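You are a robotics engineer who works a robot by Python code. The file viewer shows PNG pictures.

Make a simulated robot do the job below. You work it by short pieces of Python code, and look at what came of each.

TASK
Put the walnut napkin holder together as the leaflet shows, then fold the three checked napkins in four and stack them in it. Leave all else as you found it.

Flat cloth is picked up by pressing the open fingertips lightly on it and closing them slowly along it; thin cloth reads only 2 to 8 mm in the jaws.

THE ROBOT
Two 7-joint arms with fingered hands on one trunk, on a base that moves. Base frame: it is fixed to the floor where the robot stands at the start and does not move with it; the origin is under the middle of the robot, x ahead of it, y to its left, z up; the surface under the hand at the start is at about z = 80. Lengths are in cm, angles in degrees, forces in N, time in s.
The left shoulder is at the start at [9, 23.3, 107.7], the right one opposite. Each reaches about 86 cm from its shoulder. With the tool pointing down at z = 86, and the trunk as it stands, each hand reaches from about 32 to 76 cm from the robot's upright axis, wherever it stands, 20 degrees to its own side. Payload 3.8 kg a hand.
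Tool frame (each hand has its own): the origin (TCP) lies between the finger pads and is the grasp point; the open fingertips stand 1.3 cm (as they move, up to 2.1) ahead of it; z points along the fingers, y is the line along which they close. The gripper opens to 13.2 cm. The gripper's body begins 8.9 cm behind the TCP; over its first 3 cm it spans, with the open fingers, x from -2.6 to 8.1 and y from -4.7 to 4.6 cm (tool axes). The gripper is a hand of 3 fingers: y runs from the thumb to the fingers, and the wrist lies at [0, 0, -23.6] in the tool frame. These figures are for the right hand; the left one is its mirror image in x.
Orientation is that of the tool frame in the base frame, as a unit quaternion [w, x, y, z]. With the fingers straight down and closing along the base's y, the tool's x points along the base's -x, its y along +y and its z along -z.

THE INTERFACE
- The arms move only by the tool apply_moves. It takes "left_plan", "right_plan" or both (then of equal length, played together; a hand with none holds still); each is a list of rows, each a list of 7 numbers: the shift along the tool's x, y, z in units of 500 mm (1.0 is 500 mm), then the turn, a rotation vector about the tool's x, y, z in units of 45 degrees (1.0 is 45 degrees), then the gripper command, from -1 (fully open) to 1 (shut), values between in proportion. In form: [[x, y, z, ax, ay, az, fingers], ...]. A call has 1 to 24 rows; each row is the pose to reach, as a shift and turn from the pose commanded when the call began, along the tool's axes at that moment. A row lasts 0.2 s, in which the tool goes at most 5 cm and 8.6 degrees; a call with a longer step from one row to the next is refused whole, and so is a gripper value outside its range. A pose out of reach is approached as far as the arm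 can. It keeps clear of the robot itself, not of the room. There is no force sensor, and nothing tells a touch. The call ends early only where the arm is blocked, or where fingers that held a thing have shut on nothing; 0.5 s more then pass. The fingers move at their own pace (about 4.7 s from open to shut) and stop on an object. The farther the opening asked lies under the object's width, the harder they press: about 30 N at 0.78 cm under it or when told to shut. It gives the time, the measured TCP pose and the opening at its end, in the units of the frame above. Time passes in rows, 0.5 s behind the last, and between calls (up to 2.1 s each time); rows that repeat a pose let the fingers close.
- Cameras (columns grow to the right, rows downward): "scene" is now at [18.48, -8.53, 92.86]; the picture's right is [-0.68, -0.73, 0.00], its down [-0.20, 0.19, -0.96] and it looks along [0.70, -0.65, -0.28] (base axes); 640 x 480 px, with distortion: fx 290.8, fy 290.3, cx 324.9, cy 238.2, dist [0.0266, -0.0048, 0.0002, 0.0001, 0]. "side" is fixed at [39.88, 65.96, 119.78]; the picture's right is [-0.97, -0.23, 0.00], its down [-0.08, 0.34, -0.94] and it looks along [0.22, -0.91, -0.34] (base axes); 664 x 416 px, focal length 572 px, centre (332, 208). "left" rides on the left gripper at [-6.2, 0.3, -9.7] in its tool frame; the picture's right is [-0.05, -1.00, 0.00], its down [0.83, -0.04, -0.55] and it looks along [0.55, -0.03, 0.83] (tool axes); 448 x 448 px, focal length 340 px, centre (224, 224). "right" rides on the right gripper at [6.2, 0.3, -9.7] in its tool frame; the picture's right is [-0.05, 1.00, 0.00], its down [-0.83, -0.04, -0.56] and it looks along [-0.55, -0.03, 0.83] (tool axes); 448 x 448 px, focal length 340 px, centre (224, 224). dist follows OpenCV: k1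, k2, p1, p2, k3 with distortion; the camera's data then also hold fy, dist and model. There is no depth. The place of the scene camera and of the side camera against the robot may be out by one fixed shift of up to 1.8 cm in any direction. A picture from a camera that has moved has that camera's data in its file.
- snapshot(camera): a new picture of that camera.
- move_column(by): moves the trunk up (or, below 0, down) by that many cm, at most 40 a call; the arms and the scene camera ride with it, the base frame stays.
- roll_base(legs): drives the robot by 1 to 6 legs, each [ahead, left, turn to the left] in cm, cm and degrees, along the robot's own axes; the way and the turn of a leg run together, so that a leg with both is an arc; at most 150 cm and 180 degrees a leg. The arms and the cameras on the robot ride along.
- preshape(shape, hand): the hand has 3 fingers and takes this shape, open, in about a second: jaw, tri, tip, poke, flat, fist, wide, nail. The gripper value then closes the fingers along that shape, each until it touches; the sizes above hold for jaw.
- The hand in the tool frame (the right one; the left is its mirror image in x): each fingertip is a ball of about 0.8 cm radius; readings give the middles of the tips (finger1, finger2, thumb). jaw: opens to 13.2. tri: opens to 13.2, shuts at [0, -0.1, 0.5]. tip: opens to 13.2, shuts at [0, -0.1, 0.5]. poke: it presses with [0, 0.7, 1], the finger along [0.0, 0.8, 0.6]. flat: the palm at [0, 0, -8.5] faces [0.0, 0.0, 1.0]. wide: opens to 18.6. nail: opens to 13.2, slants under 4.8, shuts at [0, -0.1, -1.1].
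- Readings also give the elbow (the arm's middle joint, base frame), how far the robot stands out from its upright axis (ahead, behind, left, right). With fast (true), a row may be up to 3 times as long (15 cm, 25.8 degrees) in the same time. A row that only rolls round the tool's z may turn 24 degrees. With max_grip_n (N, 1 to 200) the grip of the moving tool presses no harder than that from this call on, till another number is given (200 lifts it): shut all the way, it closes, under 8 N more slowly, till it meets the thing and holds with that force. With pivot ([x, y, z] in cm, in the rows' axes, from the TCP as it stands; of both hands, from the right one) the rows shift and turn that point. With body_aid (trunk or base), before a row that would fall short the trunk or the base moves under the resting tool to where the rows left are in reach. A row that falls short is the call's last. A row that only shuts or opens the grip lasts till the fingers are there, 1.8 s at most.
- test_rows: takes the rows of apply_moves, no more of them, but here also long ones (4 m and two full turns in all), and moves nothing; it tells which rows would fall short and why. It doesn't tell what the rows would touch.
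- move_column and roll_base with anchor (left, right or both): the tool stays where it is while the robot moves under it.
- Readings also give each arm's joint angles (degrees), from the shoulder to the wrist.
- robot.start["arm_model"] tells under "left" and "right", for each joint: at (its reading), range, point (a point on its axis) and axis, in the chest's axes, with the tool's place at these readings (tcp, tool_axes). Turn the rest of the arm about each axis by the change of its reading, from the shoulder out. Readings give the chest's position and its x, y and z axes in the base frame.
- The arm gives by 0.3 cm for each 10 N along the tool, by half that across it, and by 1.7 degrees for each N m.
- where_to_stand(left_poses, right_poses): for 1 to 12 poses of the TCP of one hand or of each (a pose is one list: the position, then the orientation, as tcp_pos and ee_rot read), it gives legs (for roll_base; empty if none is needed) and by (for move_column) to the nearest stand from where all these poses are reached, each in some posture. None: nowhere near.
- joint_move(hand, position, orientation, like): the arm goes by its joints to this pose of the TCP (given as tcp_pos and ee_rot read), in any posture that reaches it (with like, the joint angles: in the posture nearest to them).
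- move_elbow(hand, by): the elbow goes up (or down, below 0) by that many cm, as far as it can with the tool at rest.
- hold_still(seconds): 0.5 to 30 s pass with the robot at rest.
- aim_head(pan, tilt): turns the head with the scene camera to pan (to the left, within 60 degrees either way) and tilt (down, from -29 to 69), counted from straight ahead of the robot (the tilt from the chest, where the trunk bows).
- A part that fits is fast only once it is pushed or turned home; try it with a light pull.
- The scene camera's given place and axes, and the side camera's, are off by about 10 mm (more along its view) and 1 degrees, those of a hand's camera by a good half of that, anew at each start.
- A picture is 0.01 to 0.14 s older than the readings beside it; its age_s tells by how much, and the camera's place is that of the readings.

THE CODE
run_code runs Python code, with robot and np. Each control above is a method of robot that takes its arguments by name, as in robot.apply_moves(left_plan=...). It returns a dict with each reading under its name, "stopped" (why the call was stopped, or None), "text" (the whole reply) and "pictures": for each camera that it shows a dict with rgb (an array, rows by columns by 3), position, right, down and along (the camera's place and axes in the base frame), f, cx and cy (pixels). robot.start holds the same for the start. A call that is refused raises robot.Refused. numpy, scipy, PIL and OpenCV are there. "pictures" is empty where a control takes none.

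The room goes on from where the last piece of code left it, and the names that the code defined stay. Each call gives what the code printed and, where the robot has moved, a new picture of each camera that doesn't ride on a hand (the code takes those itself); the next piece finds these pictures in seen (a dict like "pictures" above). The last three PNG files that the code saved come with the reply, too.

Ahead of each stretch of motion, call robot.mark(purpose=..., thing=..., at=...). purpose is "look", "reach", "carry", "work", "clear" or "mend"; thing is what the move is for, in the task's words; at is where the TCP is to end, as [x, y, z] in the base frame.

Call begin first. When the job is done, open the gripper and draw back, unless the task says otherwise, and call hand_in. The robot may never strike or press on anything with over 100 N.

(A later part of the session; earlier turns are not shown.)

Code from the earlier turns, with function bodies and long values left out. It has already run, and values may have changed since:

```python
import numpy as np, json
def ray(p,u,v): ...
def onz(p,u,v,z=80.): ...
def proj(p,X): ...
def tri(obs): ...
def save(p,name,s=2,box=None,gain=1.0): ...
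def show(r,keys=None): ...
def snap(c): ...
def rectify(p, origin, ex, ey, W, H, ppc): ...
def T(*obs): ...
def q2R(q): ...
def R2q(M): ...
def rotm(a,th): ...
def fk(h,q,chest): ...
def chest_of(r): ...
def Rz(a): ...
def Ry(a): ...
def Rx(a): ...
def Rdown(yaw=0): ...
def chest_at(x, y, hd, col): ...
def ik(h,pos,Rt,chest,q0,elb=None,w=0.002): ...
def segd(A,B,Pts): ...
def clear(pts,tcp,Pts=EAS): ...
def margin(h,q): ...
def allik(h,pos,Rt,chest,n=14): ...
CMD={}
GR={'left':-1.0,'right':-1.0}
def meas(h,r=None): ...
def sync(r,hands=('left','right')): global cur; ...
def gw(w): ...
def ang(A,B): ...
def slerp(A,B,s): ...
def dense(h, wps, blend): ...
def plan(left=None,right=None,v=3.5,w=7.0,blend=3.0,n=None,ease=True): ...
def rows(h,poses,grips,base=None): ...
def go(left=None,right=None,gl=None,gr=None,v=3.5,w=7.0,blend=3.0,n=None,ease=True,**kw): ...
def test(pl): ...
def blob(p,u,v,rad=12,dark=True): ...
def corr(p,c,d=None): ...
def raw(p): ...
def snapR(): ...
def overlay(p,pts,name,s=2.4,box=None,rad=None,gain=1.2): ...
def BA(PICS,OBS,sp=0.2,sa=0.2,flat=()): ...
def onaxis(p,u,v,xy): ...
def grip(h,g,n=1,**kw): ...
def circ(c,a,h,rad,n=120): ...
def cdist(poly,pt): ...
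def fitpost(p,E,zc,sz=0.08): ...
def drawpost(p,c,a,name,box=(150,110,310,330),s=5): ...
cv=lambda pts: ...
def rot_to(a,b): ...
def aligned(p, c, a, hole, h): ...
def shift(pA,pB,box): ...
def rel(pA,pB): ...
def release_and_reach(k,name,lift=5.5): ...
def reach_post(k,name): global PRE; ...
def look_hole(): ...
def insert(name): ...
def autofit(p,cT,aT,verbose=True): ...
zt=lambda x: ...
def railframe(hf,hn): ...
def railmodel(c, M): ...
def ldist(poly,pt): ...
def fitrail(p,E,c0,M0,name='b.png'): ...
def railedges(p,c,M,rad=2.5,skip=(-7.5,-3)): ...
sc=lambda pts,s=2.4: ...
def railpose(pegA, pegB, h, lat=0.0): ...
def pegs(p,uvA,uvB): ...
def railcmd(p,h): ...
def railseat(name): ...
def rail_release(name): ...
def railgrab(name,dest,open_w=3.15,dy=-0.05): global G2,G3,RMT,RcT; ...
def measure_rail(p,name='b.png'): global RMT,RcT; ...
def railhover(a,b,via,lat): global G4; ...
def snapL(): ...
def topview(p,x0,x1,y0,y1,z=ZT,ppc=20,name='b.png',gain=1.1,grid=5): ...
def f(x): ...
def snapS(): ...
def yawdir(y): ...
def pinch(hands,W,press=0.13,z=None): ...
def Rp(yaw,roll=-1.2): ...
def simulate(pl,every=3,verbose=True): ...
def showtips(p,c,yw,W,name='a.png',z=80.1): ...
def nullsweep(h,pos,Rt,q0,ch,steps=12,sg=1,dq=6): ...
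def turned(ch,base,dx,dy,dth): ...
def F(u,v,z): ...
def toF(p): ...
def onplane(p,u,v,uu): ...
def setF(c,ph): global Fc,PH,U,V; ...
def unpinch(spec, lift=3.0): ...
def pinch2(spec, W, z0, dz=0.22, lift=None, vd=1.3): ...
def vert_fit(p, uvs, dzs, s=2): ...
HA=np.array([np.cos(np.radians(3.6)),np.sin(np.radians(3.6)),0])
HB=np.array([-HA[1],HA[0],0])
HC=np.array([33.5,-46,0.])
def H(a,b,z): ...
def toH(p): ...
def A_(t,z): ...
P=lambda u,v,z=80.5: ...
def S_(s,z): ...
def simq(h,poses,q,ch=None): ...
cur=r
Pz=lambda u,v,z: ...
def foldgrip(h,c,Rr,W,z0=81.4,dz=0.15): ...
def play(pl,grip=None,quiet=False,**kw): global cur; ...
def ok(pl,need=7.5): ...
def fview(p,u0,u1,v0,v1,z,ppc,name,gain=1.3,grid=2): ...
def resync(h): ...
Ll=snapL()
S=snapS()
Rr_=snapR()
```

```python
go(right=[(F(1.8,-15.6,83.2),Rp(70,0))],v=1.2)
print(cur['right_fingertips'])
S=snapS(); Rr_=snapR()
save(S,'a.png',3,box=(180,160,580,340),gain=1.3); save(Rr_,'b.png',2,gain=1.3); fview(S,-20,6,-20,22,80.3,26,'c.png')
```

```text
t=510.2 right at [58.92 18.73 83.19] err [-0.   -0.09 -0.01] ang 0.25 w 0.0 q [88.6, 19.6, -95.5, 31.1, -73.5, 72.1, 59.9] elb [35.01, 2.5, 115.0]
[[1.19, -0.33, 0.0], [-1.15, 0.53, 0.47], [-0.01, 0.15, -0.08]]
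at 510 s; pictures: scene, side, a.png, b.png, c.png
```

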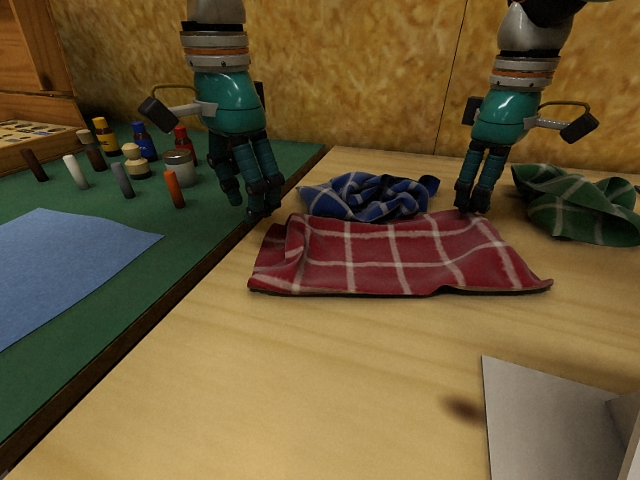

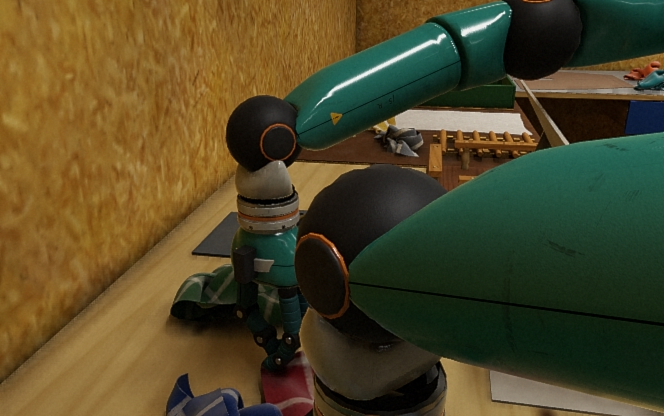

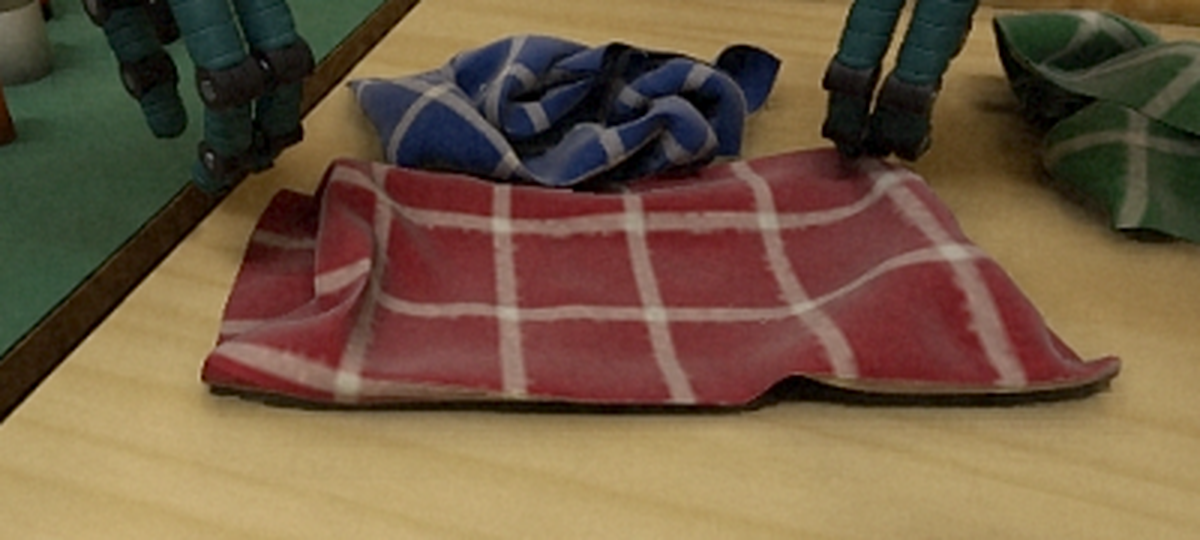

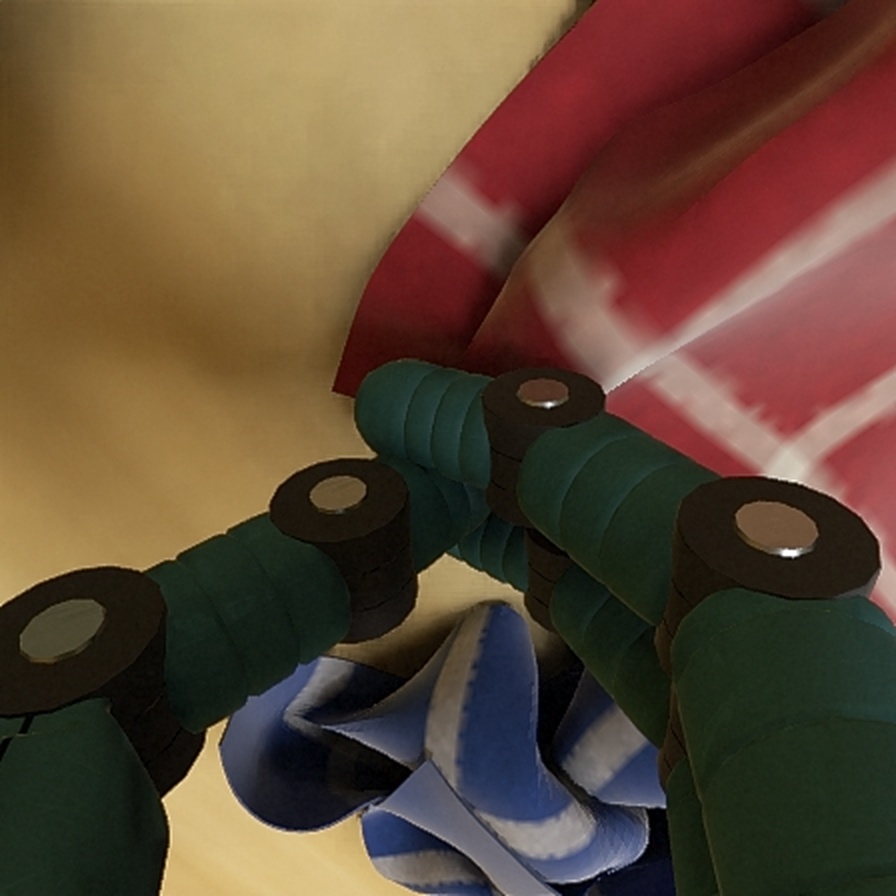

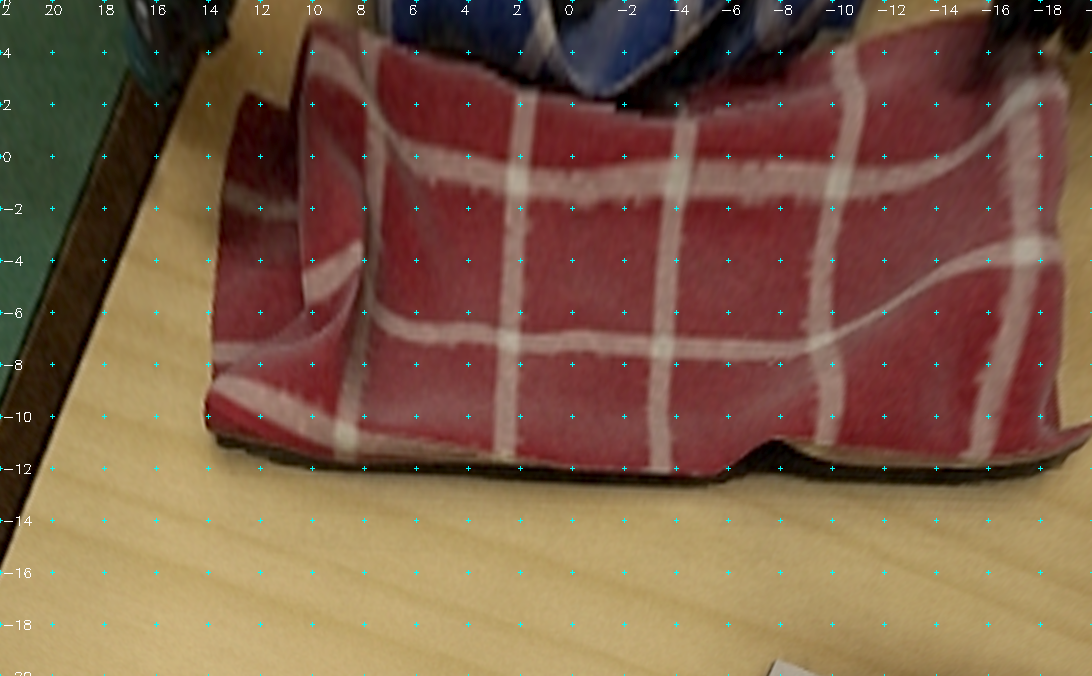

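```python
fview(Rr_,-14,8,-24,-4,80.3,40,'a.png',gain=1.5,grid=1)
for uv in [(333,390),(595,0),(430,195),(560,205),(620,130),(850,0)]: print(uv,toF(onz(Rr_,uv[0]/2,uv[1]/2,80.3)))
SD=snap('side'); save(SD,'b.png',5,box=(220,300,380,416),gain=1.4)
```

```text
(333, 390) [  3.3 -17.2  80.3]
(595, 0) [ -4.6 -18.3  80.3]
(430, 195) [ -0.9 -18.3  80.3]
(560, 205) [ -2.3 -16.5  80.3]
(620, 130) [ -3.7 -16.7  80.3]
(850, 0) [ -7.1 -15.5  80.3]
at 510 s; pictures: a.png, b.png
```

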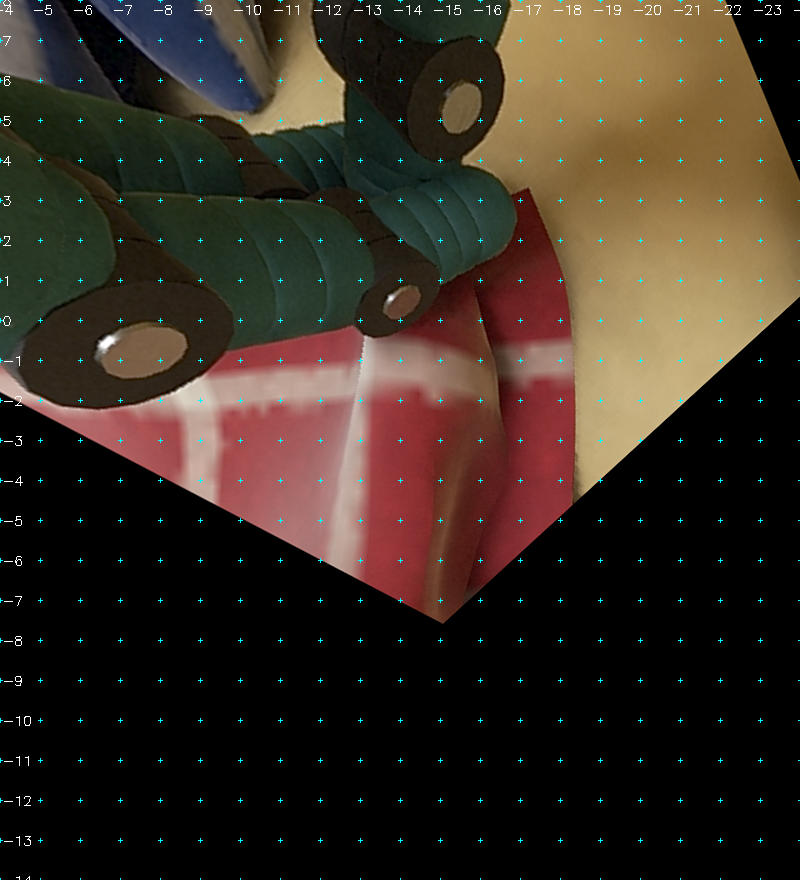

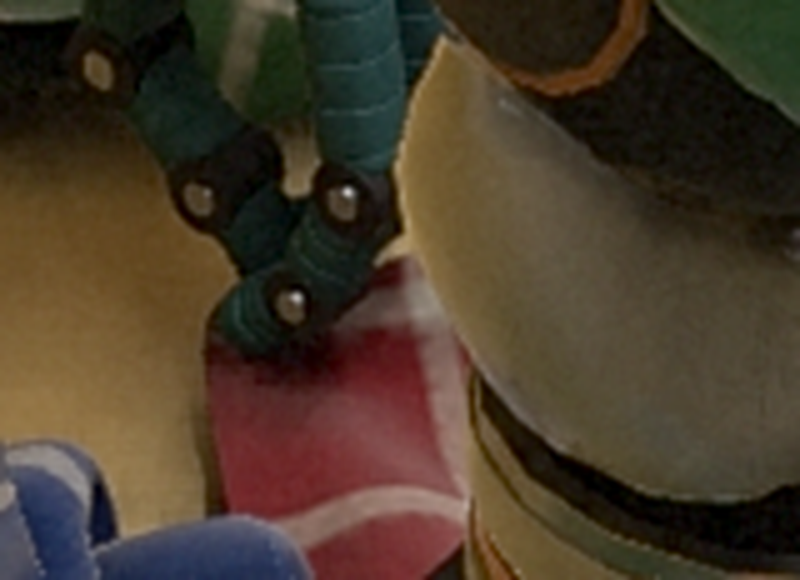

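```python
Rb=Rp(70,0)
robot.mark(purpose='clear',thing='red checked napkin',at=list(map(float,F(1.5,-14.5,85))))
unpinch({'right':(F(1.0,-13.6,81.75),Rb,4.0)},lift=3.5)
robot.mark(purpose='reach',thing='red checked napkin (end of the strip)',at=list(map(float,F(-4.6,-14.2,81.3))))
Re=Rp(27,-0.5)
pl=plan(right=[(F(-4.6,-14.5,86.0),Re)],v=2.5,w=7)
if ok(pl): play(pl,{'right':gw(4.4)})
S=snapS(); Rr_=snapR()
save(S,'a.png',3,box=(180,160,580,340),gain=1.3); save(Rr_,'b.png',2,gain=1.3); fview(Rr_,-16,8,-24,-2,80.3,36,'c.png',gain=1.4,grid=1)
```

```text
t=513.5 right at [59.24 19.51 85.08] err [-0.09 -0.07 -0.17] ang 0.25 w 4.0 q [91.0, 17.9, -96.6, 27.6, -71.1, 74.6, 58.4] elb [34.89, 3.8, 115.81]
right end q [  96.   36. -103.   69.  -73.   65.  122.] elbow [ 37.  -5. 121.] wrist [ 53.  17. 110.] min clear [ 9.5 10.  21.9] margin 32 ik err 0.01
t=515.6 right at [52.64 17.05 85.98] err [-0.02 -0.06 -0.02] ang 0.27 w 4.38 q [95.8, 36.7, -102.6, 69.0, -73.2, 64.7, 122.7] elb [36.6, -5.41, 121.4]
at 516 s; pictures: scene, side, a.png, b.png, c.png
```

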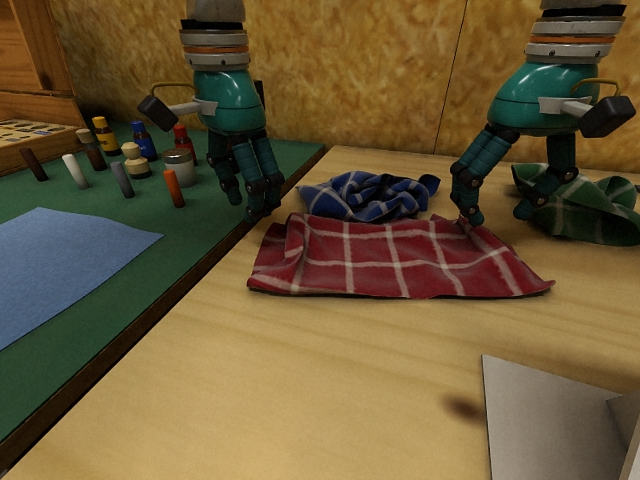

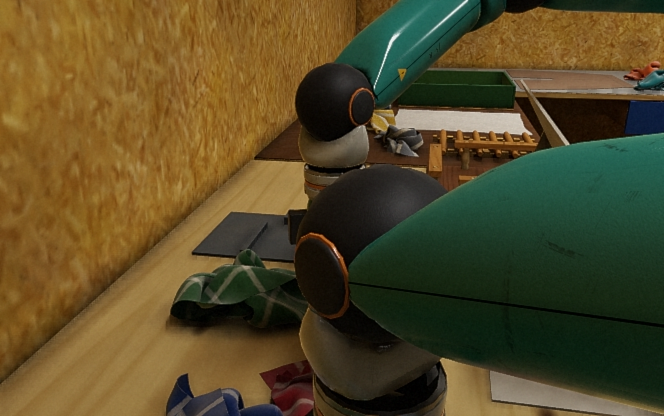

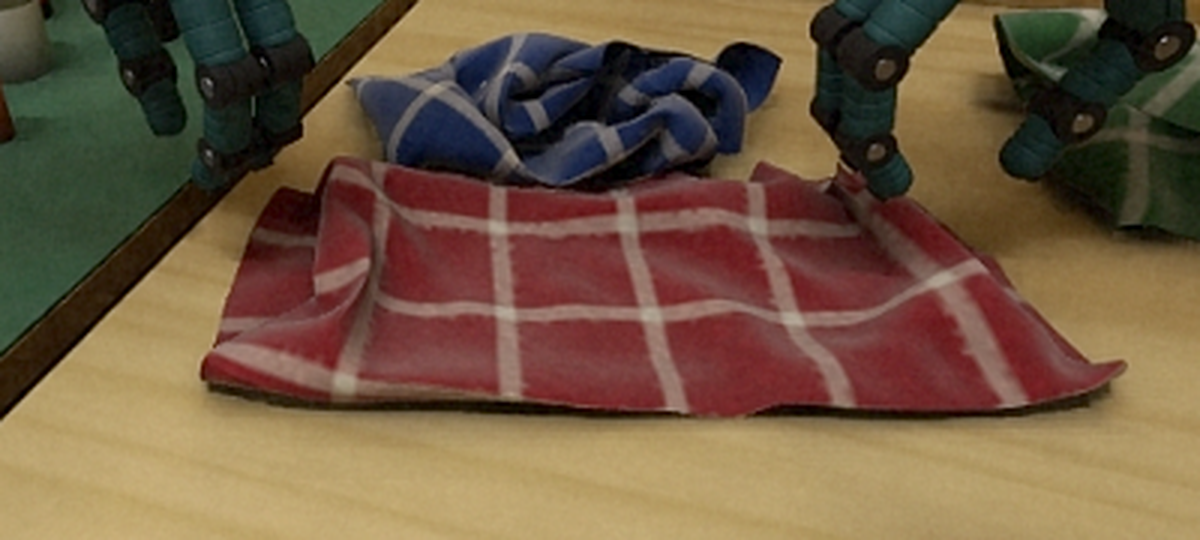

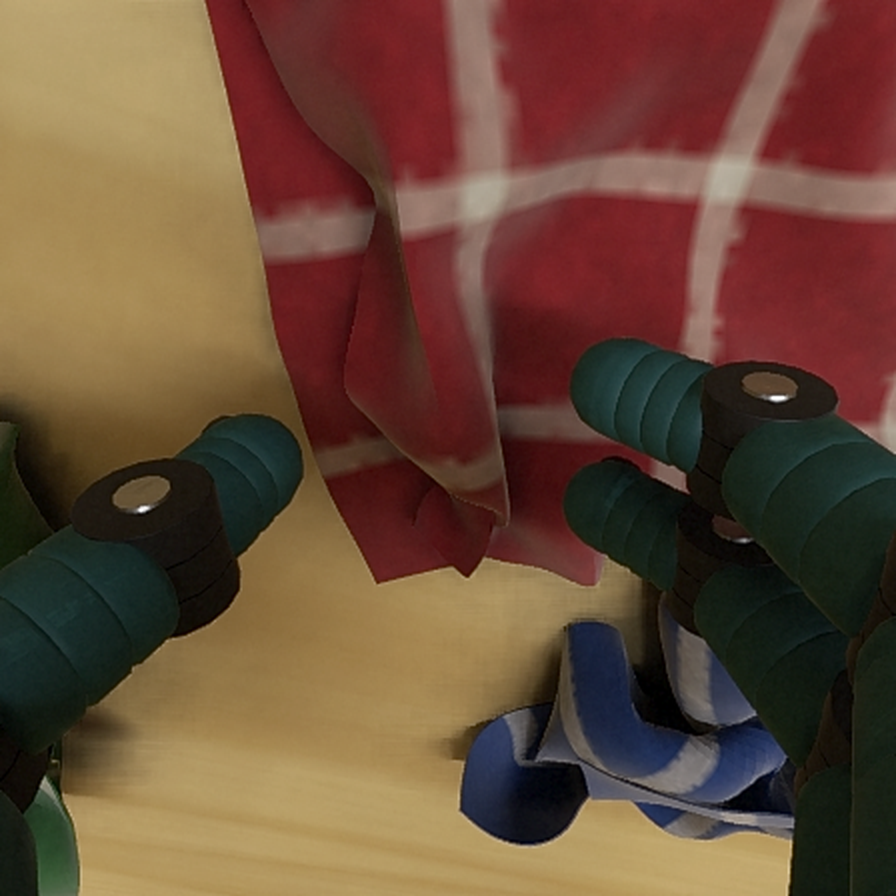

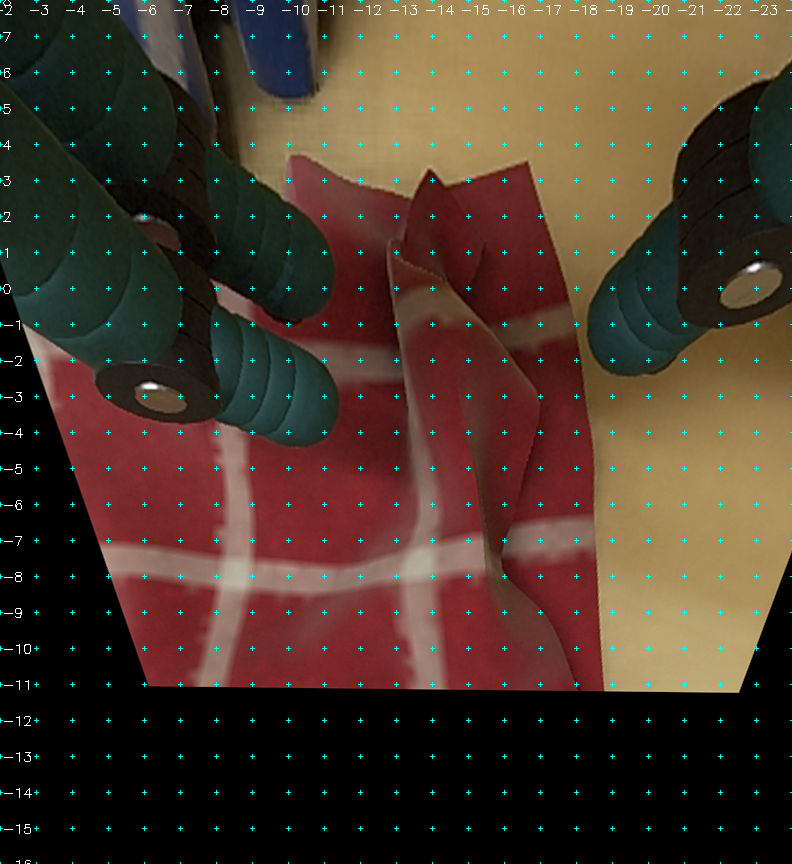

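```python
print(HC,HA,HB)
am=robot.start['arm_model']['right']; print({k:(v if k!='joints' else [j['range'] for j in v]) for k,v in am.items()} if isinstance(am,dict) else am)
YH=93.6
def Rt(t): return Rdown(YH)@Rx(t)
print(Rt(80)[:,2],Rt(80)[:,1])
wp=[(F(-4.6,-8,95),Rp(30,0)),(F(-4.6,-4,112),Rp(45,0)),((48,12,116.5),Rp(60,0)),((47,-15,119),Rp(85,0)),((42,-36,119),Rt(0)),(H(-7,0,118),Rt(0)),(H(-7,0,110),Rt(0)),(H(7,0,96),Rt(0)),(H(2,0,94.5),Rt(40)),(H(-5,0,88),Rt(80)),(H(-13,0,88),Rt(80))]
q=np.array(cur['right_joint angles']); sv=CMD['right']
for w_ in wp:
    pl=plan(right=[w_]); q,pts,cl,mg,em=simq('right',pl['right'],q); CMD['right']=pl['right'][-1]
    print(np.round(w_[0],1),q.round(0),'elb',pts[3].round(0),'wr',pts[5].round(0),cl,mg,em)
CMD['right']=sv
pl=plan(right=wp); test(pl)
```

```text
[ 33.5 -46.    0. ] [1.   0.06 0.  ] [-0.06  1.    0.  ]
{'at': [20.41, 126.53, 21.28, 92.05, -54.93, 98.13, 110.08], 'range': [[-66.0, 170.0], [-23.0, 147.0], [-147.0, 147.0], [2.0, 144.0], [-164.0, 164.0], [-115.0, 115.0], [-172.0, 172.0]], 'point': [[2.0, -17.39, 0.0], [2.71, -24.25, 0.12], [1.59, -32.09, 5.69], [1.22, -49.45, 20.39], [8.17, -48.63, 27.49], [23.5, -41.86, 38.84], [26.07, -41.86, 33.98]], 'axis': [[0.0, -0.9553, 0.2955], [-0.9372, -0.1031, -0.3332], [-0.1155, -0.8097, 0.5754], [-0.6468, 0.5009, 0.5751], [0.7575, 0.3345, 0.5606], [-0.2992, 0.9411, -0.1573], [0.4673, 0.0008, -0.8841]], 'slides': [False, False, False, False, False, False, False], 'tcp': [34.54, -41.84, 17.94], 'tool_axes': [[-0.8841, 0.0057, -0.4673], [0.0046, 1.0, 0.0034], [0.4673, 0.0008, -0.8841]]}
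[ 0.98  0.06 -0.17] [-0.17 -0.01 -0.98]
[49.9 23.  95. ] [105.  34. -99.  71. -69.  73. 126.] elb [ 36.  -2. 126.] wr [ 50.  23. 119.] [14.4 15.1 20.4] 42 0.0
[ 48.2  26.6 112. ] [119.  31. -91.  61. -62.  91. 109.] elb [ 33.   1. 134.] wr [ 48.  27. 136.] [18.4 19.8 20.4] 24 0.0
[ 48.   12.  116.5] [119.  56. -89.  81. -62.  95.  92.] elb [ 32. -13. 136.] wr [ 48.  12. 140.] [23.5 26.8 18.8] 20 0.0
[ 47 -15 119] [116.  90. -87.  87. -68. 106.  40.] elb [ 22. -29. 134.] wr [ 47. -15. 143.] [24.9 27.7 19.3] 9 0.0
[ 42 -36 119] [113. 107. -89.  73. -78. 112.  -1.] elb [ 14. -34. 131.] wr [ 42. -36. 143.] [26.8 28.1 17.5] 3 0.0
[ 26.5 -46.4 118. ] [ 99. 132. -78.  80. -78. 113. -19.] elb [  1. -36. 129.] wr [ 27. -46. 142.] [29.1 30.9 19.8] 2 0.0
[ 26.5 -46.4 110. ] [ 99. 136. -92.  89. -76.  99. -18.] elb [ -1. -36. 128.] wr [ 27. -46. 134.] [29.8 34.2 23.5] 5 0.0
[ 40.5 -45.6  96. ] [  95.  109. -117.   71.  -63.   71.  -19.] elb [ 14. -35. 128.] wr [ 40. -46. 120.] [27.6 23.8 22.4] 13 0.0
[ 35.5 -45.9  94.5] [ 106.  144. -130.   98.  -60.   31.  -37.] elb [ -5. -36. 124.] wr [ 20. -47. 113.] [28.6 24.1 22.2] 3 0.0
[ 28.5 -46.3  88. ] [  87.  145. -144.  105.   55.   30. -151.] elb [ -7. -35. 128.] wr [  8. -45. 105.] [29.7 26.5 21.2] 2 8.85
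[ 20.5 -46.8  88. ] [  20.   90. -138.   85.  108.  112. -165.] elb [ 11. -38. 116.] wr [ -3. -48.  92.] [23.8 24.8 21.6] 3 0.0
right hand would fall short: row 22, 23, 24 (row 22: joint 2, 3 at its end (1 is at the shoulder); short by 1.7 cm and 7.0 degrees; another posture of the arm reaches the last pose; with body_aid the robot looks for a place from which the rows are in reach)
right fingertips at the last pose, as now bent (base frame): [[20.3, -48.1, 85.3], [20.1, -45.7, 85.3], [21.2, -46.8, 91.3]]
at 516 s; pictures: scene, side
```

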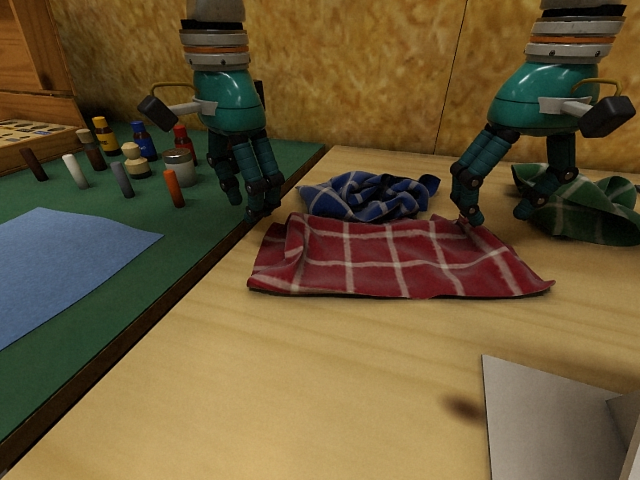

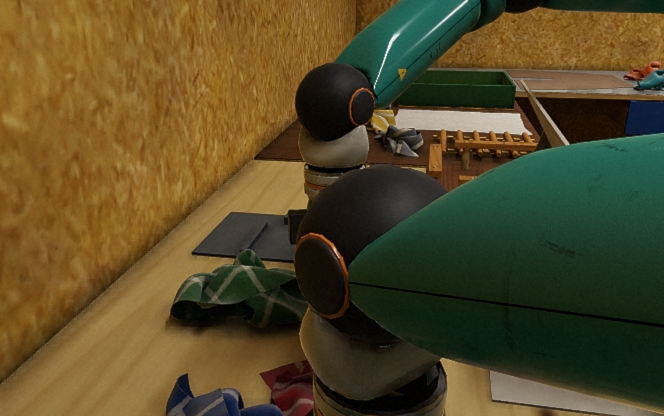

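```python
def chest_at(x,y,hd,dz=0):
    c=chest_of(cur); bx,by,bh=cur['robot x, y, heading']
    Rr=Rz(hd-bh); return (Rr@(np.array(c[0])-[bx,by,0])+[x,y,dz],Rr@c[1])
def pathposes(wps):
    sv=CMD['right']; CMD['right']=wps[0]; pl=plan(right=wps[1:],ease=False); CMD['right']=sv; return [wps[0]]+pl['right']
def lay_path(t=78): return pathposes([(H(-7,0,114),Rt(0)),(H(-7,0,110),Rt(0)),(H(7,0,96),Rt(0)),(H(2,0,94.5),Rt(t/2)),(H(-5,0,87.5),Rt(t)),(H(-12,0,88),Rt(t))])
P=lay_path()
def trace(P,q,ch):
    worst=np.array([99,99,99.]); mg=99; em=0; jump=0; qs=[]
    for p,Rr in P:
        q2,e,pts=ik('right',p,Rr,ch,q); 
        if qs: jump=max(jump,np.abs(q2-q).max())
        q=q2; qs.append(q); worst=np.minimum(worst,clear(pts,p)); mg=min(mg,margin('right',q)); em=max(em,e)
    return qs,worst,round(mg),round(em,1),round(jump)
ch=chest_of(cur)
q0=np.array([99,136,-92,89,-76,99,-18.])
for q,el,cl,mg in nullsweep('right',P[0][0],P[0][1],q0,ch,steps=24,sg=-1,dq=10)[::2]:
    qs,wv,m,e,j=trace(P,q,ch); print(q.round(0),el.round(0),'->',qs[-1].round(0),wv,m,e,j)
```

```text
[ 99. 134. -85.  85. -77. 106. -18.] [ -0. -36. 129.] -> [  26.   91. -143.   87.  107.  110. -165.] [24.1 24.5 21.4] 3 5.0 68
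[115. 134. -91.  85. -84. 112. -17.] [  1. -37. 126.] -> [  24.   92. -140.   87.  107.  109. -166.] [24.7 24.4 21.3] 2 8.9 68
[116. 134. -92.  85. -85. 113. -17.] [  1. -37. 126.] -> [  25.   92. -141.   87.  107.  109. -166.] [24.3 24.4 21.3] 2 7.6 75
[116. 134. -92.  85. -85. 113. -17.] [  1. -37. 126.] -> [  25.   92. -141.   87.  107.  109. -166.] [24.3 24.4 21.3] 2 7.6 75
[116. 134. -92.  85. -85. 113. -17.] [  1. -37. 126.] -> [  25.   92. -141.   87.  107.  109. -166.] [24.3 24.4 21.3] 2 7.6 75
[116. 134. -92.  85. -85. 113. -17.] [  1. -37. 126.] -> [  25.   92. -141.   87.  107.  109. -166.] [24.3 24.4 21.3] 2 7.6 75
[116. 134. -92.  85. -85. 113. -17.] [  1. -37. 126.] -> [  25.   92. -141.   87.  107.  109. -166.] [24.3 24.4 21.3] 2 7.6 75
[116. 134. -92.  85. -85. 113. -17.] [  1. -37. 126.] -> [  25.   92. -141.   87.  107.  109. -166.] [24.3 24.4 21.3] 2 7.6 75
[116. 134. -92.  85. -85. 113. -17.] [  1. -37. 126.] -> [  25.   92. -141.   87.  107.  109. -166.] [24.3 24.4 21.3] 2 7.6 75
[116. 134. -92.  85. -85. 113. -17.] [  1. -37. 126.] -> [  25.   92. -141.   87.  107.  109. -166.] [24.3 24.4 21.3] 2 7.6 75
[116. 134. -92.  85. -85. 113. -17.] [  1. -37. 126.] -> [  25.   92. -141.   87.  107.  109. -166.] [24.3 24.4 21.3] 2 7.6 75
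[116. 134. -92.  85. -85. 113. -17.] [  1. -37. 126.] -> [  25.   92. -141.   87.  107.  109. -166.] [24.3 24.4 21.3] 2 7.6 75
at 516 s; pictures: none, as the robot has not moved
```

```python
print(fk('right',np.array(cur['right_joint angles']),ch)[2].round(1))
def turn_path(t=78): return pathposes([(H(7,0,96),Rt(0)),(H(2,0,94.5),Rt(t/2)),(H(-5,0,87.5),Rt(t)),(H(-12,0,88),Rt(t))])
P2=turn_path()
q0=np.array([95,109,-117,71,-63,71,-19.])
for q,el,cl,mg in nullsweep('right',P2[0][0],P2[0][1],q0,ch,steps=36,sg=-1,dq=8)[::3]:
    qs,wv,m,e,j=trace(P2,q,ch); print(q.round(0),el.round(0),round(mg),'->',qs[-1].round(0),wv,m,e,j)
print()
for q,el,cl,mg in nullsweep('right',P2[0][0],P2[0][1],q0,ch,steps=36,sg=1,dq=8)[::3]:
    qs,wv,m,e,j=trace(P2,q,ch); print(q.round(0),el.round(0),round(mg),'->',qs[-1].round(0),wv,m,e,j)
```

```text
[[  0.6   0.  118.2]
 [  4.2  -5.5 120.1]
 [ 13.8  -6.3 120.9]
 [ 36.5  -5.4 121.4]
 [ 43.5   0.9 118.1]
 [ 52.7  16.8 109.5]
 [ 52.7  16.8 104.1]]
[  95.  109. -117.   71.  -63.   71.  -19.] [ 14. -35. 128.] 30 -> [  25.   92. -141.   87.  107.  109. -166.] [24.6 23.8 21.3] 2 8.8 68
[  78.  109. -100.   71.  -63.   71.  -19.] [ 14. -36. 128.] 38 -> [  27.   91. -144.   87.  108.  110. -165.] [24.  23.8 21.6] 3 2.4 59
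[ 61. 109. -83.  71. -63.  72. -18.] [ 13. -36. 128.] 38 -> [  27.   91. -144.   87.  108.  110. -165.] [23.9 23.7 21.6] 3 2.4 59
[ 45. 109. -66.  71. -62.  72. -18.] [ 13. -36. 127.] 38 -> [  27.   91. -144.   87.  108.  110. -165.] [24.  23.7 21.6] 2 0.0 49
[ 28. 108. -48.  70. -63.  73. -18.] [ 13. -36. 127.] 39 -> [  27.   91. -144.   87.  108.  110. -165.] [24.  23.6 21.6] 3 0.0 49
[ 12. 107. -31.  69. -64.  74. -17.] [ 13. -36. 127.] 40 -> [  27.   91. -144.   87.  108.  110. -165.] [23.9 23.6 21.6] 2 0.0 40
[ -1. 104. -12.  68. -69.  77. -16.] [ 12. -37. 125.] 38 -> [  27.   91. -144.   87.  108.  110. -165.] [24.  23.4 21.6] 3 0.0 38
[ -5.  97.   3.  68. -81.  85. -14.] [ 12. -37. 122.] 30 -> [-34.  18.  65.  88. -59.  61. -85.] [26.4 22.8 21.6] 22 0.0 29
[ -0.  87.  14.  68. -96.  96. -14.] [ 12. -38. 117.] 19 -> [-29.  16.  71.  88. -66.  67. -81.] [24.8 21.5 21.6] 19 0.0 15
[   7.   77.   24.   69. -111.  106.  -16.] [ 13. -37. 112.] 9 -> [-21.  14.  81.  88. -75.  75. -78.] [22.1 19.8 21.6] 9 0.0 11
[  12.   71.   30.   69. -122.  113.  -19.] [ 14. -35. 109.] 2 -> [-15.  13.  88.  88. -82.  82. -77.] [19.7 18.2 21.6] 2 0.0 10
[  11.   71.   30.   69. -122.  113.  -19.] [ 14. -35. 109.] 2 -> [-16.  13.  88.  88. -82.  82. -77.] [19.7 18.2 21.6] 2 0.0 10

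[  95.  109. -117.   71.  -63.   71.  -19.] [ 14. -35. 128.] 30 -> [  25.   92. -141.   87.  107.  109. -166.] [24.6 23.8 21.3] 2 8.8 68
[ 111.  108. -134.   70.  -63.   70.  -19.] [ 14. -35. 129.] 13 -> [  25.   92. -141.   87.  107.  109. -166.] [24.3 23.8 21.6] 3 0.0 61
[ 121.  108. -145.   70.  -62.   69.  -20.] [ 14. -35. 129.] 2 -> [  27.   91. -144.   87.  108.  110. -165.] [23.9 23.8 21.6] 2 2.4 60
[ 121.  108. -145.   70.  -62.   69.  -20.] [ 14. -35. 129.] 2 -> [  27.   91. -144.   87.  108.  110. -165.] [23.9 23.8 21.6] 2 2.4 60
[ 121.  108. -145.   70.  -62.   69.  -20.] [ 14. -35. 129.] 2 -> [  27.   91. -144.   87.  108.  110. -165.] [23.9 23.8 21.6] 2 2.4 60
[ 121.  108. -145.   70.  -62.   69.  -20.] [ 14. -35. 129.] 2 -> [  27.   91. -144.   87.  108.  110. -165.] [23.9 23.8 21.6] 2 2.4 60
[ 121.  108. -145.   70.  -62.   69.  -20.] [ 14. -35. 129.] 2 -> [  27.   91. -144.   87.  108.  110. -165.] [23.9 23.8 21.6] 2 2.4 60
[ 121.  108. -145.   70.  -62.   69.  -20.] [ 14. -35. 129.] 2 -> [  27.   91. -144.   87.  108.  110. -165.] [23.9 23.8 21.6] 2 2.4 60
[ 121.  108. -145.   70.  -62.   69.  -20.] [ 14. -35. 129.] 2 -> [  27.   91. -144.   87.  108.  110. -165.] [23.9 23.8 21.6] 2 2.4 60
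[ 121.  108. -145.   70.  -62.   69.  -20.] [ 14. -35. 129.] 2 -> [  27.   91. -144.   87.  108.  110. -165.] [23.9 23.8 21.6] 2 2.4 60
[ 121.  108. -145.   70.  -62.   69.  -20.] [ 14. -35. 129.] 2 -> [  27.   91. -144.   87.  108.  110. -165.] [23.9 23.8 21.6] 2 2.4 60
[ 121.  108. -145.   70.  -62.   69.  -20.] [ 14. -35. 129.] 2 -> [  27.   91. -144.   87.  108.  110. -165.] [23.9 23.8 21.6] 2 2.4 60
at 516 s; pictures: none, as the robot has not moved
```

```python
import time
t0=time.time()
sv=CMD['right']
pl=plan(right=[(F(-4.6,-8,95),Rp(30,0)),(F(-4.6,-4,112),Rp(45,0)),((47,14,117),Rp(75,0))],v=6,w=12)
qL=simq('right',pl['right'],np.array(cur['right_joint angles']))[0]; print(qL.round(0))
def pp(wps,v=5,w=12):
    sv=CMD['right']; CMD['right']=wps[0]; pl=plan(right=wps[1:],ease=False,v=v,w=w); CMD['right']=sv; return [wps[0]]+pl['right']
res=[]
for bx in (-32,-24,-16,-8):
  for by in (-45,-32,-20,-8):
    for hd in (-30,-15,0,12):
        c2=chest_at(bx,by,hd); p0,R0=fk('right',qL,c2)[:2]
        Pp=pp([(p0,R0),(H(-7,0,116),Rt(0)),(H(-7,0,110),Rt(0)),(H(7,0,96),Rt(0)),(H(2,0,94.5),Rt(39)),(H(-5,0,87.5),Rt(78)),(H(-12,0,88),Rt(78))])
        qs,wv,m,e,j=trace(Pp,qL,c2)
        if e<0.5: res.append((m,j,bx,by,hd,p0.round(0),qs[-1].round(0),wv))
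    if time.time()-t0>100: break
for r_ in sorted(res,key=lambda x:-(x[0]-x[1]))[:25]: print(r_)
print(time.time()-t0)
```

```text
[119.  54. -87.  81. -63.  96.  79.]
(4, 34, -24, -45, 12, array([ 26., -48., 117.]), array([ 101.,   10., -139.,  118., -156.,  111.,  168.]), array([37.9, 24.8, 21.6]))
(3, 36, -16, -45, -15, array([ 27., -71., 117.]), array([ 113.,  -16., -136.,  114., -155.,  104.,  169.]), array([40.1, 24.8, 21.6]))
(5, 45, -8, -8, -30, array([ 27., -44., 117.]), array([   1.,   48.,  -23.,  118., -152.,   11.,   12.]), array([37.9, 24.8, 21.6]))
(15, 66, -8, -8, -15, array([ 35., -34., 117.]), array([ -23.,   35.,    0.,  126., -127.,   15.,  -21.]), array([40.7, 24.8, 14.3]))
(2, 62, -8, -20, -30, array([ 27., -56., 117.]), array([ -12.,   15.,  -19.,  128., -148.,   30.,  -23.]), array([40.4, 24.8, 21.6]))
(5, 66, -16, -8, -15, array([ 27., -34., 117.]), array([  -7.,   39.,   -8.,  118., -153.,   17.,    9.]), array([36.6, 24.8, 14.6]))
(3, 72, -16, -8, 0, array([ 32., -22., 117.]), array([ -27.,   34.,    7.,  125., -159.,   12.,   14.]), array([39.5, 24.8,  9.5]))
(3, 88, -24, -8, 12, array([ 26., -11., 117.]), array([ -27.,   27.,   17.,  122., -152.,   15.,    6.]), array([37.7, 24.8, 10.7]))
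(6, 99, -8, -8, 0, array([ 40., -22., 117.]), array([ -43.,   33.,    8.,  130., -146.,    2.,    0.]), array([34.8, 24.8, 11.5]))
(5, 121, -16, -8, 12, array([ 34., -11., 117.]), array([ -42.,   24.,   17.,  128., -142.,    7.,   -4.]), array([33.6, 24.8,  9.3]))
14.013416528701782
at 516 s; pictures: none, as the robot has not moved
```

```python
YE=207; Re=Rp(YE,-0.5); W=3.4; d=yawdir(YE)
fo=F(-4.5,-17.5,0); G=fo-d*(W+1.7)/2; print(toF(G))
robot.mark(purpose='reach',thing='red checked napkin (end of the strip)',at=[float(G[0]),float(G[1]),81.3])
p0=CMD['right'][0]; N=9
pl={'right':[(p0+(np.r_[G[:2],85.2]-p0)*s,Rp(27+180*s,-0.5*s)) for s in np.cumsum([0.6,1,1,1,1,1,1,1,0.7,0.4])/8.7]}
if ok(pl): play(pl,{'right':gw(W)})
Rr_=snapR(); showtips(Rr_,G,YE,W,'a.png',z=80.3); fview(Rr_,-16,8,-24,-2,80.3,36,'c.png',gain=1.4,grid=1)
```

```text
[ -4.6 -15.    0. ]
right end q [ 90.  37. -93.  68. -83.  70. -56.] elbow [ 37.  -6. 119.] wrist [ 53.  17. 109.] min clear [11.3 12.3 21.8] margin 45 ik err 0.01
t=517.9 right at [52.88 16.69 85.09] err [ 0.02 -0.02 -0.11] ang 0.16 w 3.4 q [89.5, 36.5, -92.9, 67.8, -82.6, 70.2, -56.4] elb [36.38, -6.31, 118.51]
at 518 s; pictures: scene, side, a.png, c.png
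```

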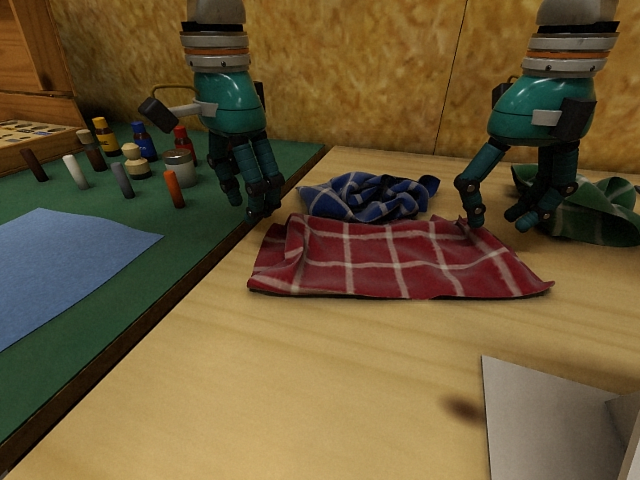

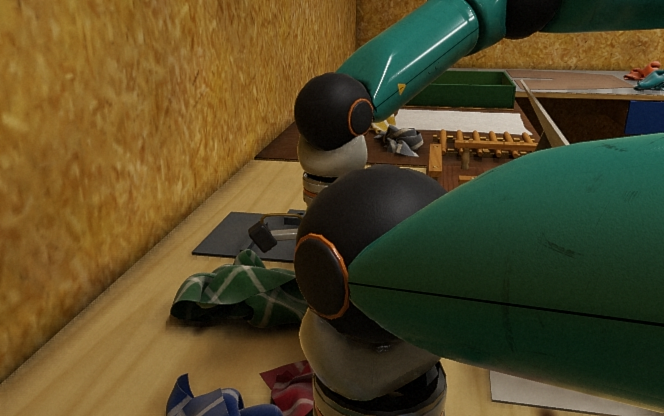

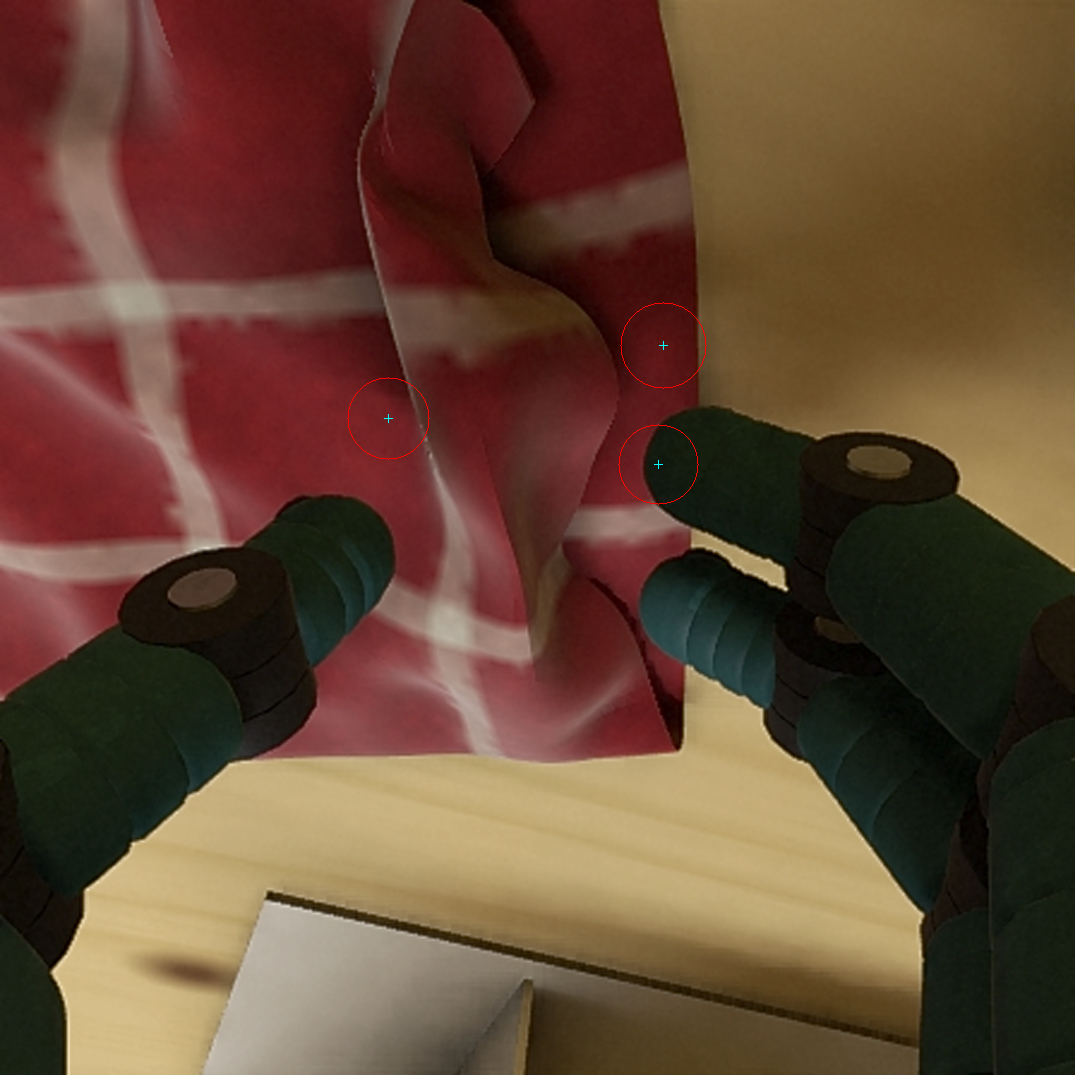

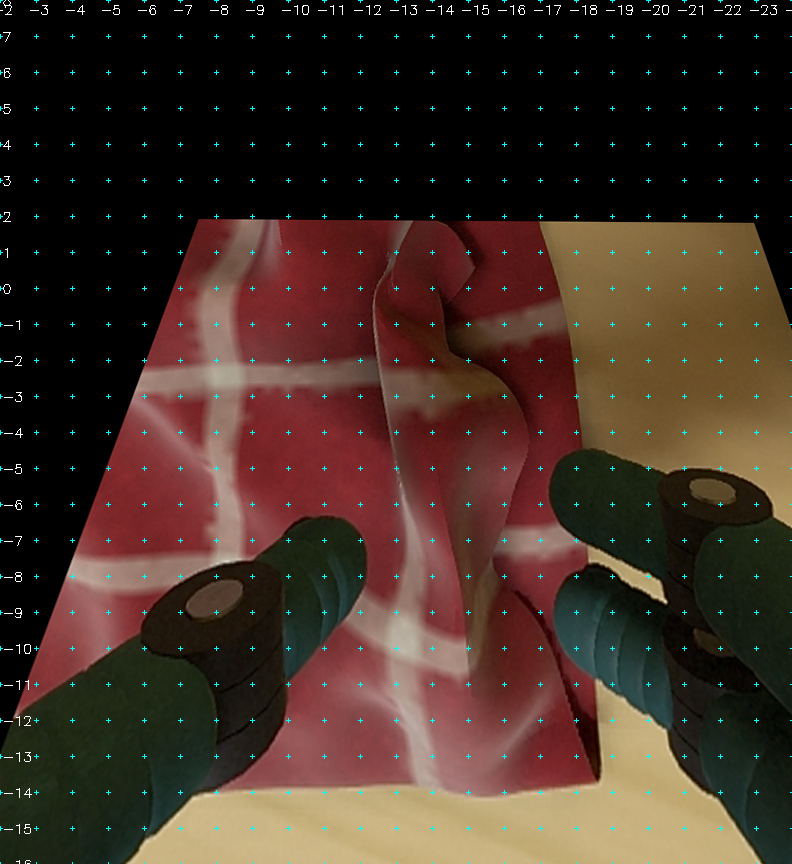

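```python
def pinch3(h,c,Rr,W,z0,k=0.8,dz=0.22,vd=1.3):
    # as pinch2, but the TCP drifts toward the thumb (k=1: thumb stays put; k<0: toward the fingers)
    d=Rr[:,1].copy(); d[2]=0; d/=np.linalg.norm(d)
    pl=plan(**{h:[(np.r_[c[:2],z0],Rr)]},v=vd); n=len(pl[h]); p=pl[h][-1][0]
    ws=list(np.arange(W-0.4,0.3,-0.4))+[0,0,0]; m=len(ws)-3; tot=k*((W+1.7)/2-0.65)
    pl[h]+=[(p-d*tot*min(1,(i+1)/(m+0.5))-[0,0,dz*min(1,(i+1)/(0.7*m))],Rr) for i in range(len(ws))]
    r=play(pl,{h:[GR[h]]*n+[gw(w) for w in ws]}); print(r[h+'_fingertips']); return r
fo=F(-4.7,-17.2,0); G=fo-d*(W+1.7)/2
r=pinch3('right',G,Re,W,81.27,k=0.8)
S=snapS(); Rr_=snapR()
save(S,'a.png',3,box=(220,160,620,340),gain=1.3); save(Rr_,'b.png',2,gain=1.4)
```

```text
t=521.1 right at [51.93 18.15 81.34] err [ 0.07 -0.1   0.29] ang 0.29 w 0.75 q [86.7, 32.5, -93.9, 65.2, -84.8, 67.3, -54.6] elb [36.21, -4.62, 116.18]
[[1.13, 0.72, 0.31], [-1.14, 0.73, 0.27], [-0.03, -0.43, 0.02]]
at 521 s; pictures: scene, side, a.png, b.png
```

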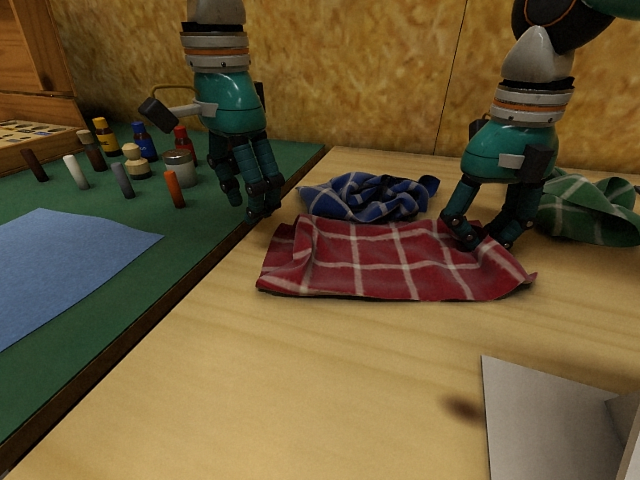

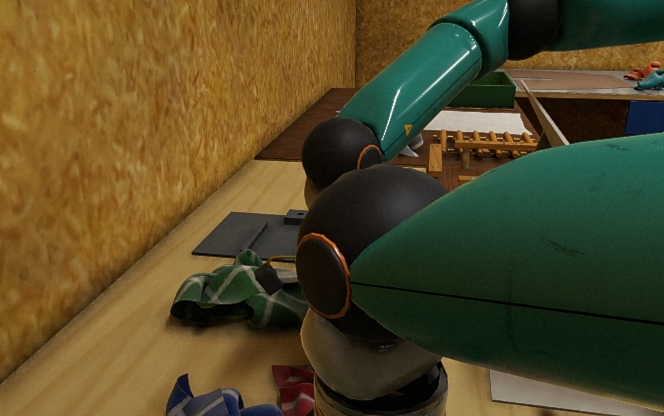

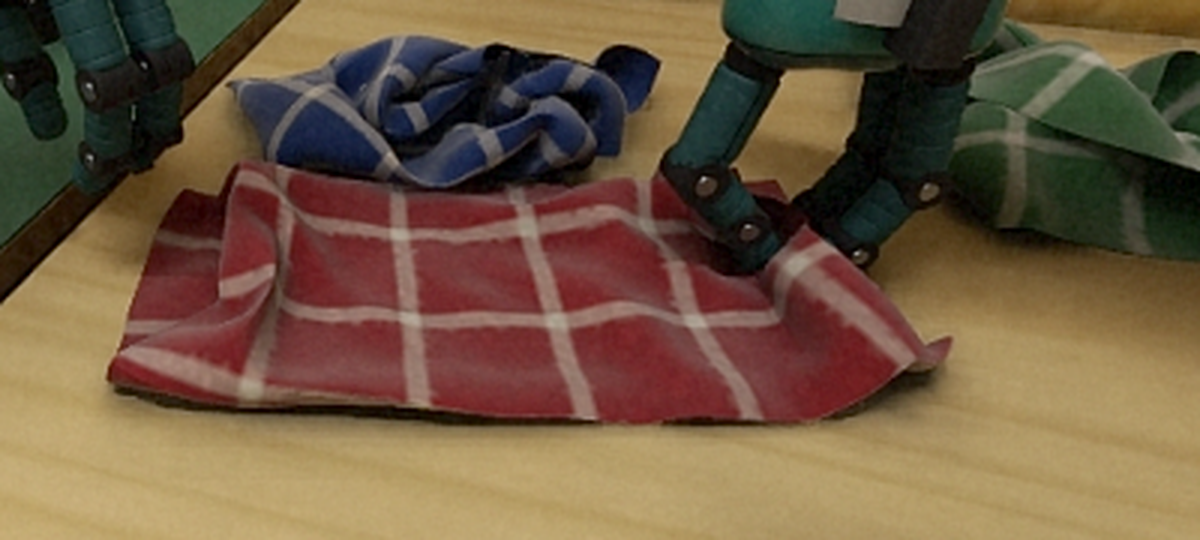

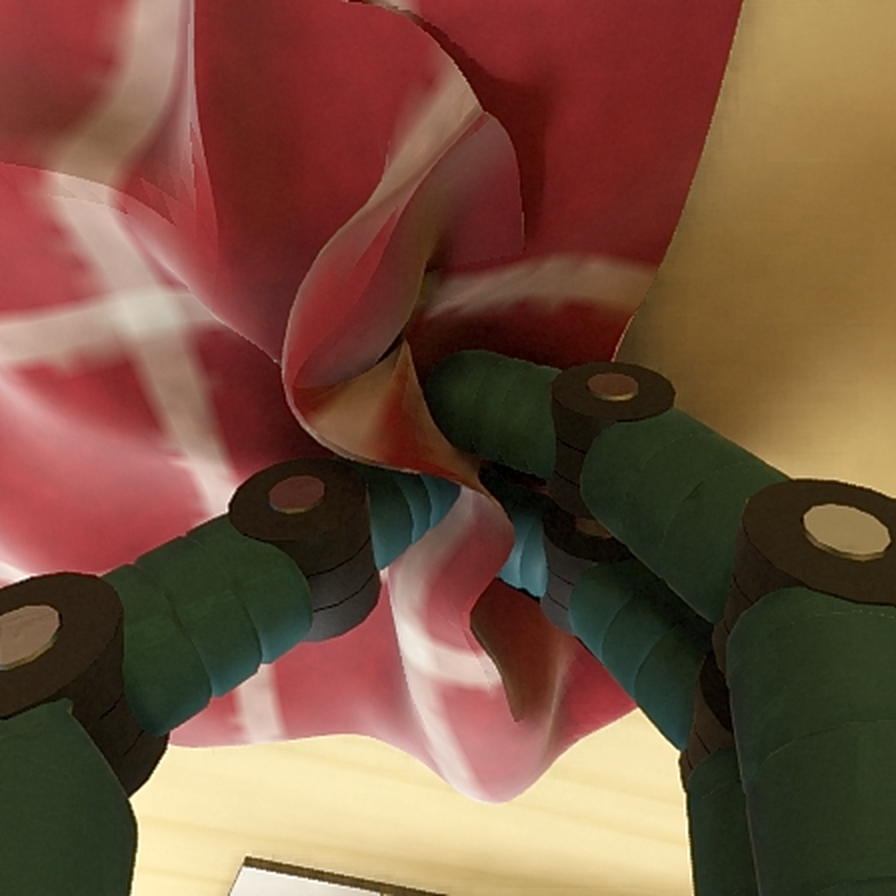

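```python
robot.mark(purpose='carry',thing='red checked napkin',at=list(map(float,H(-7,0,112))))
Re0=Rp(YE,0)
go(right=[(F(-4.8,-13.0,84),Re0),(F(-5.0,-11.0,88.5),Re0)],v=2.0)
S=snapS(); Rr_=snapR()
save(S,'a.png',3,box=(220,130,620,340),gain=1.3); save(Rr_,'b.png',2,gain=1.4)
```

```text
t=522.8 right at [50.81 20.07 88.52] err [-0.01 -0.05  0.02] ang 0.31 w 0.65 q [92.9, 35.3, -91.2, 71.4, -81.9, 73.0, -50.7] elb [36.49, -5.02, 120.29]
at 523 s; pictures: scene, side, a.png, b.png
```

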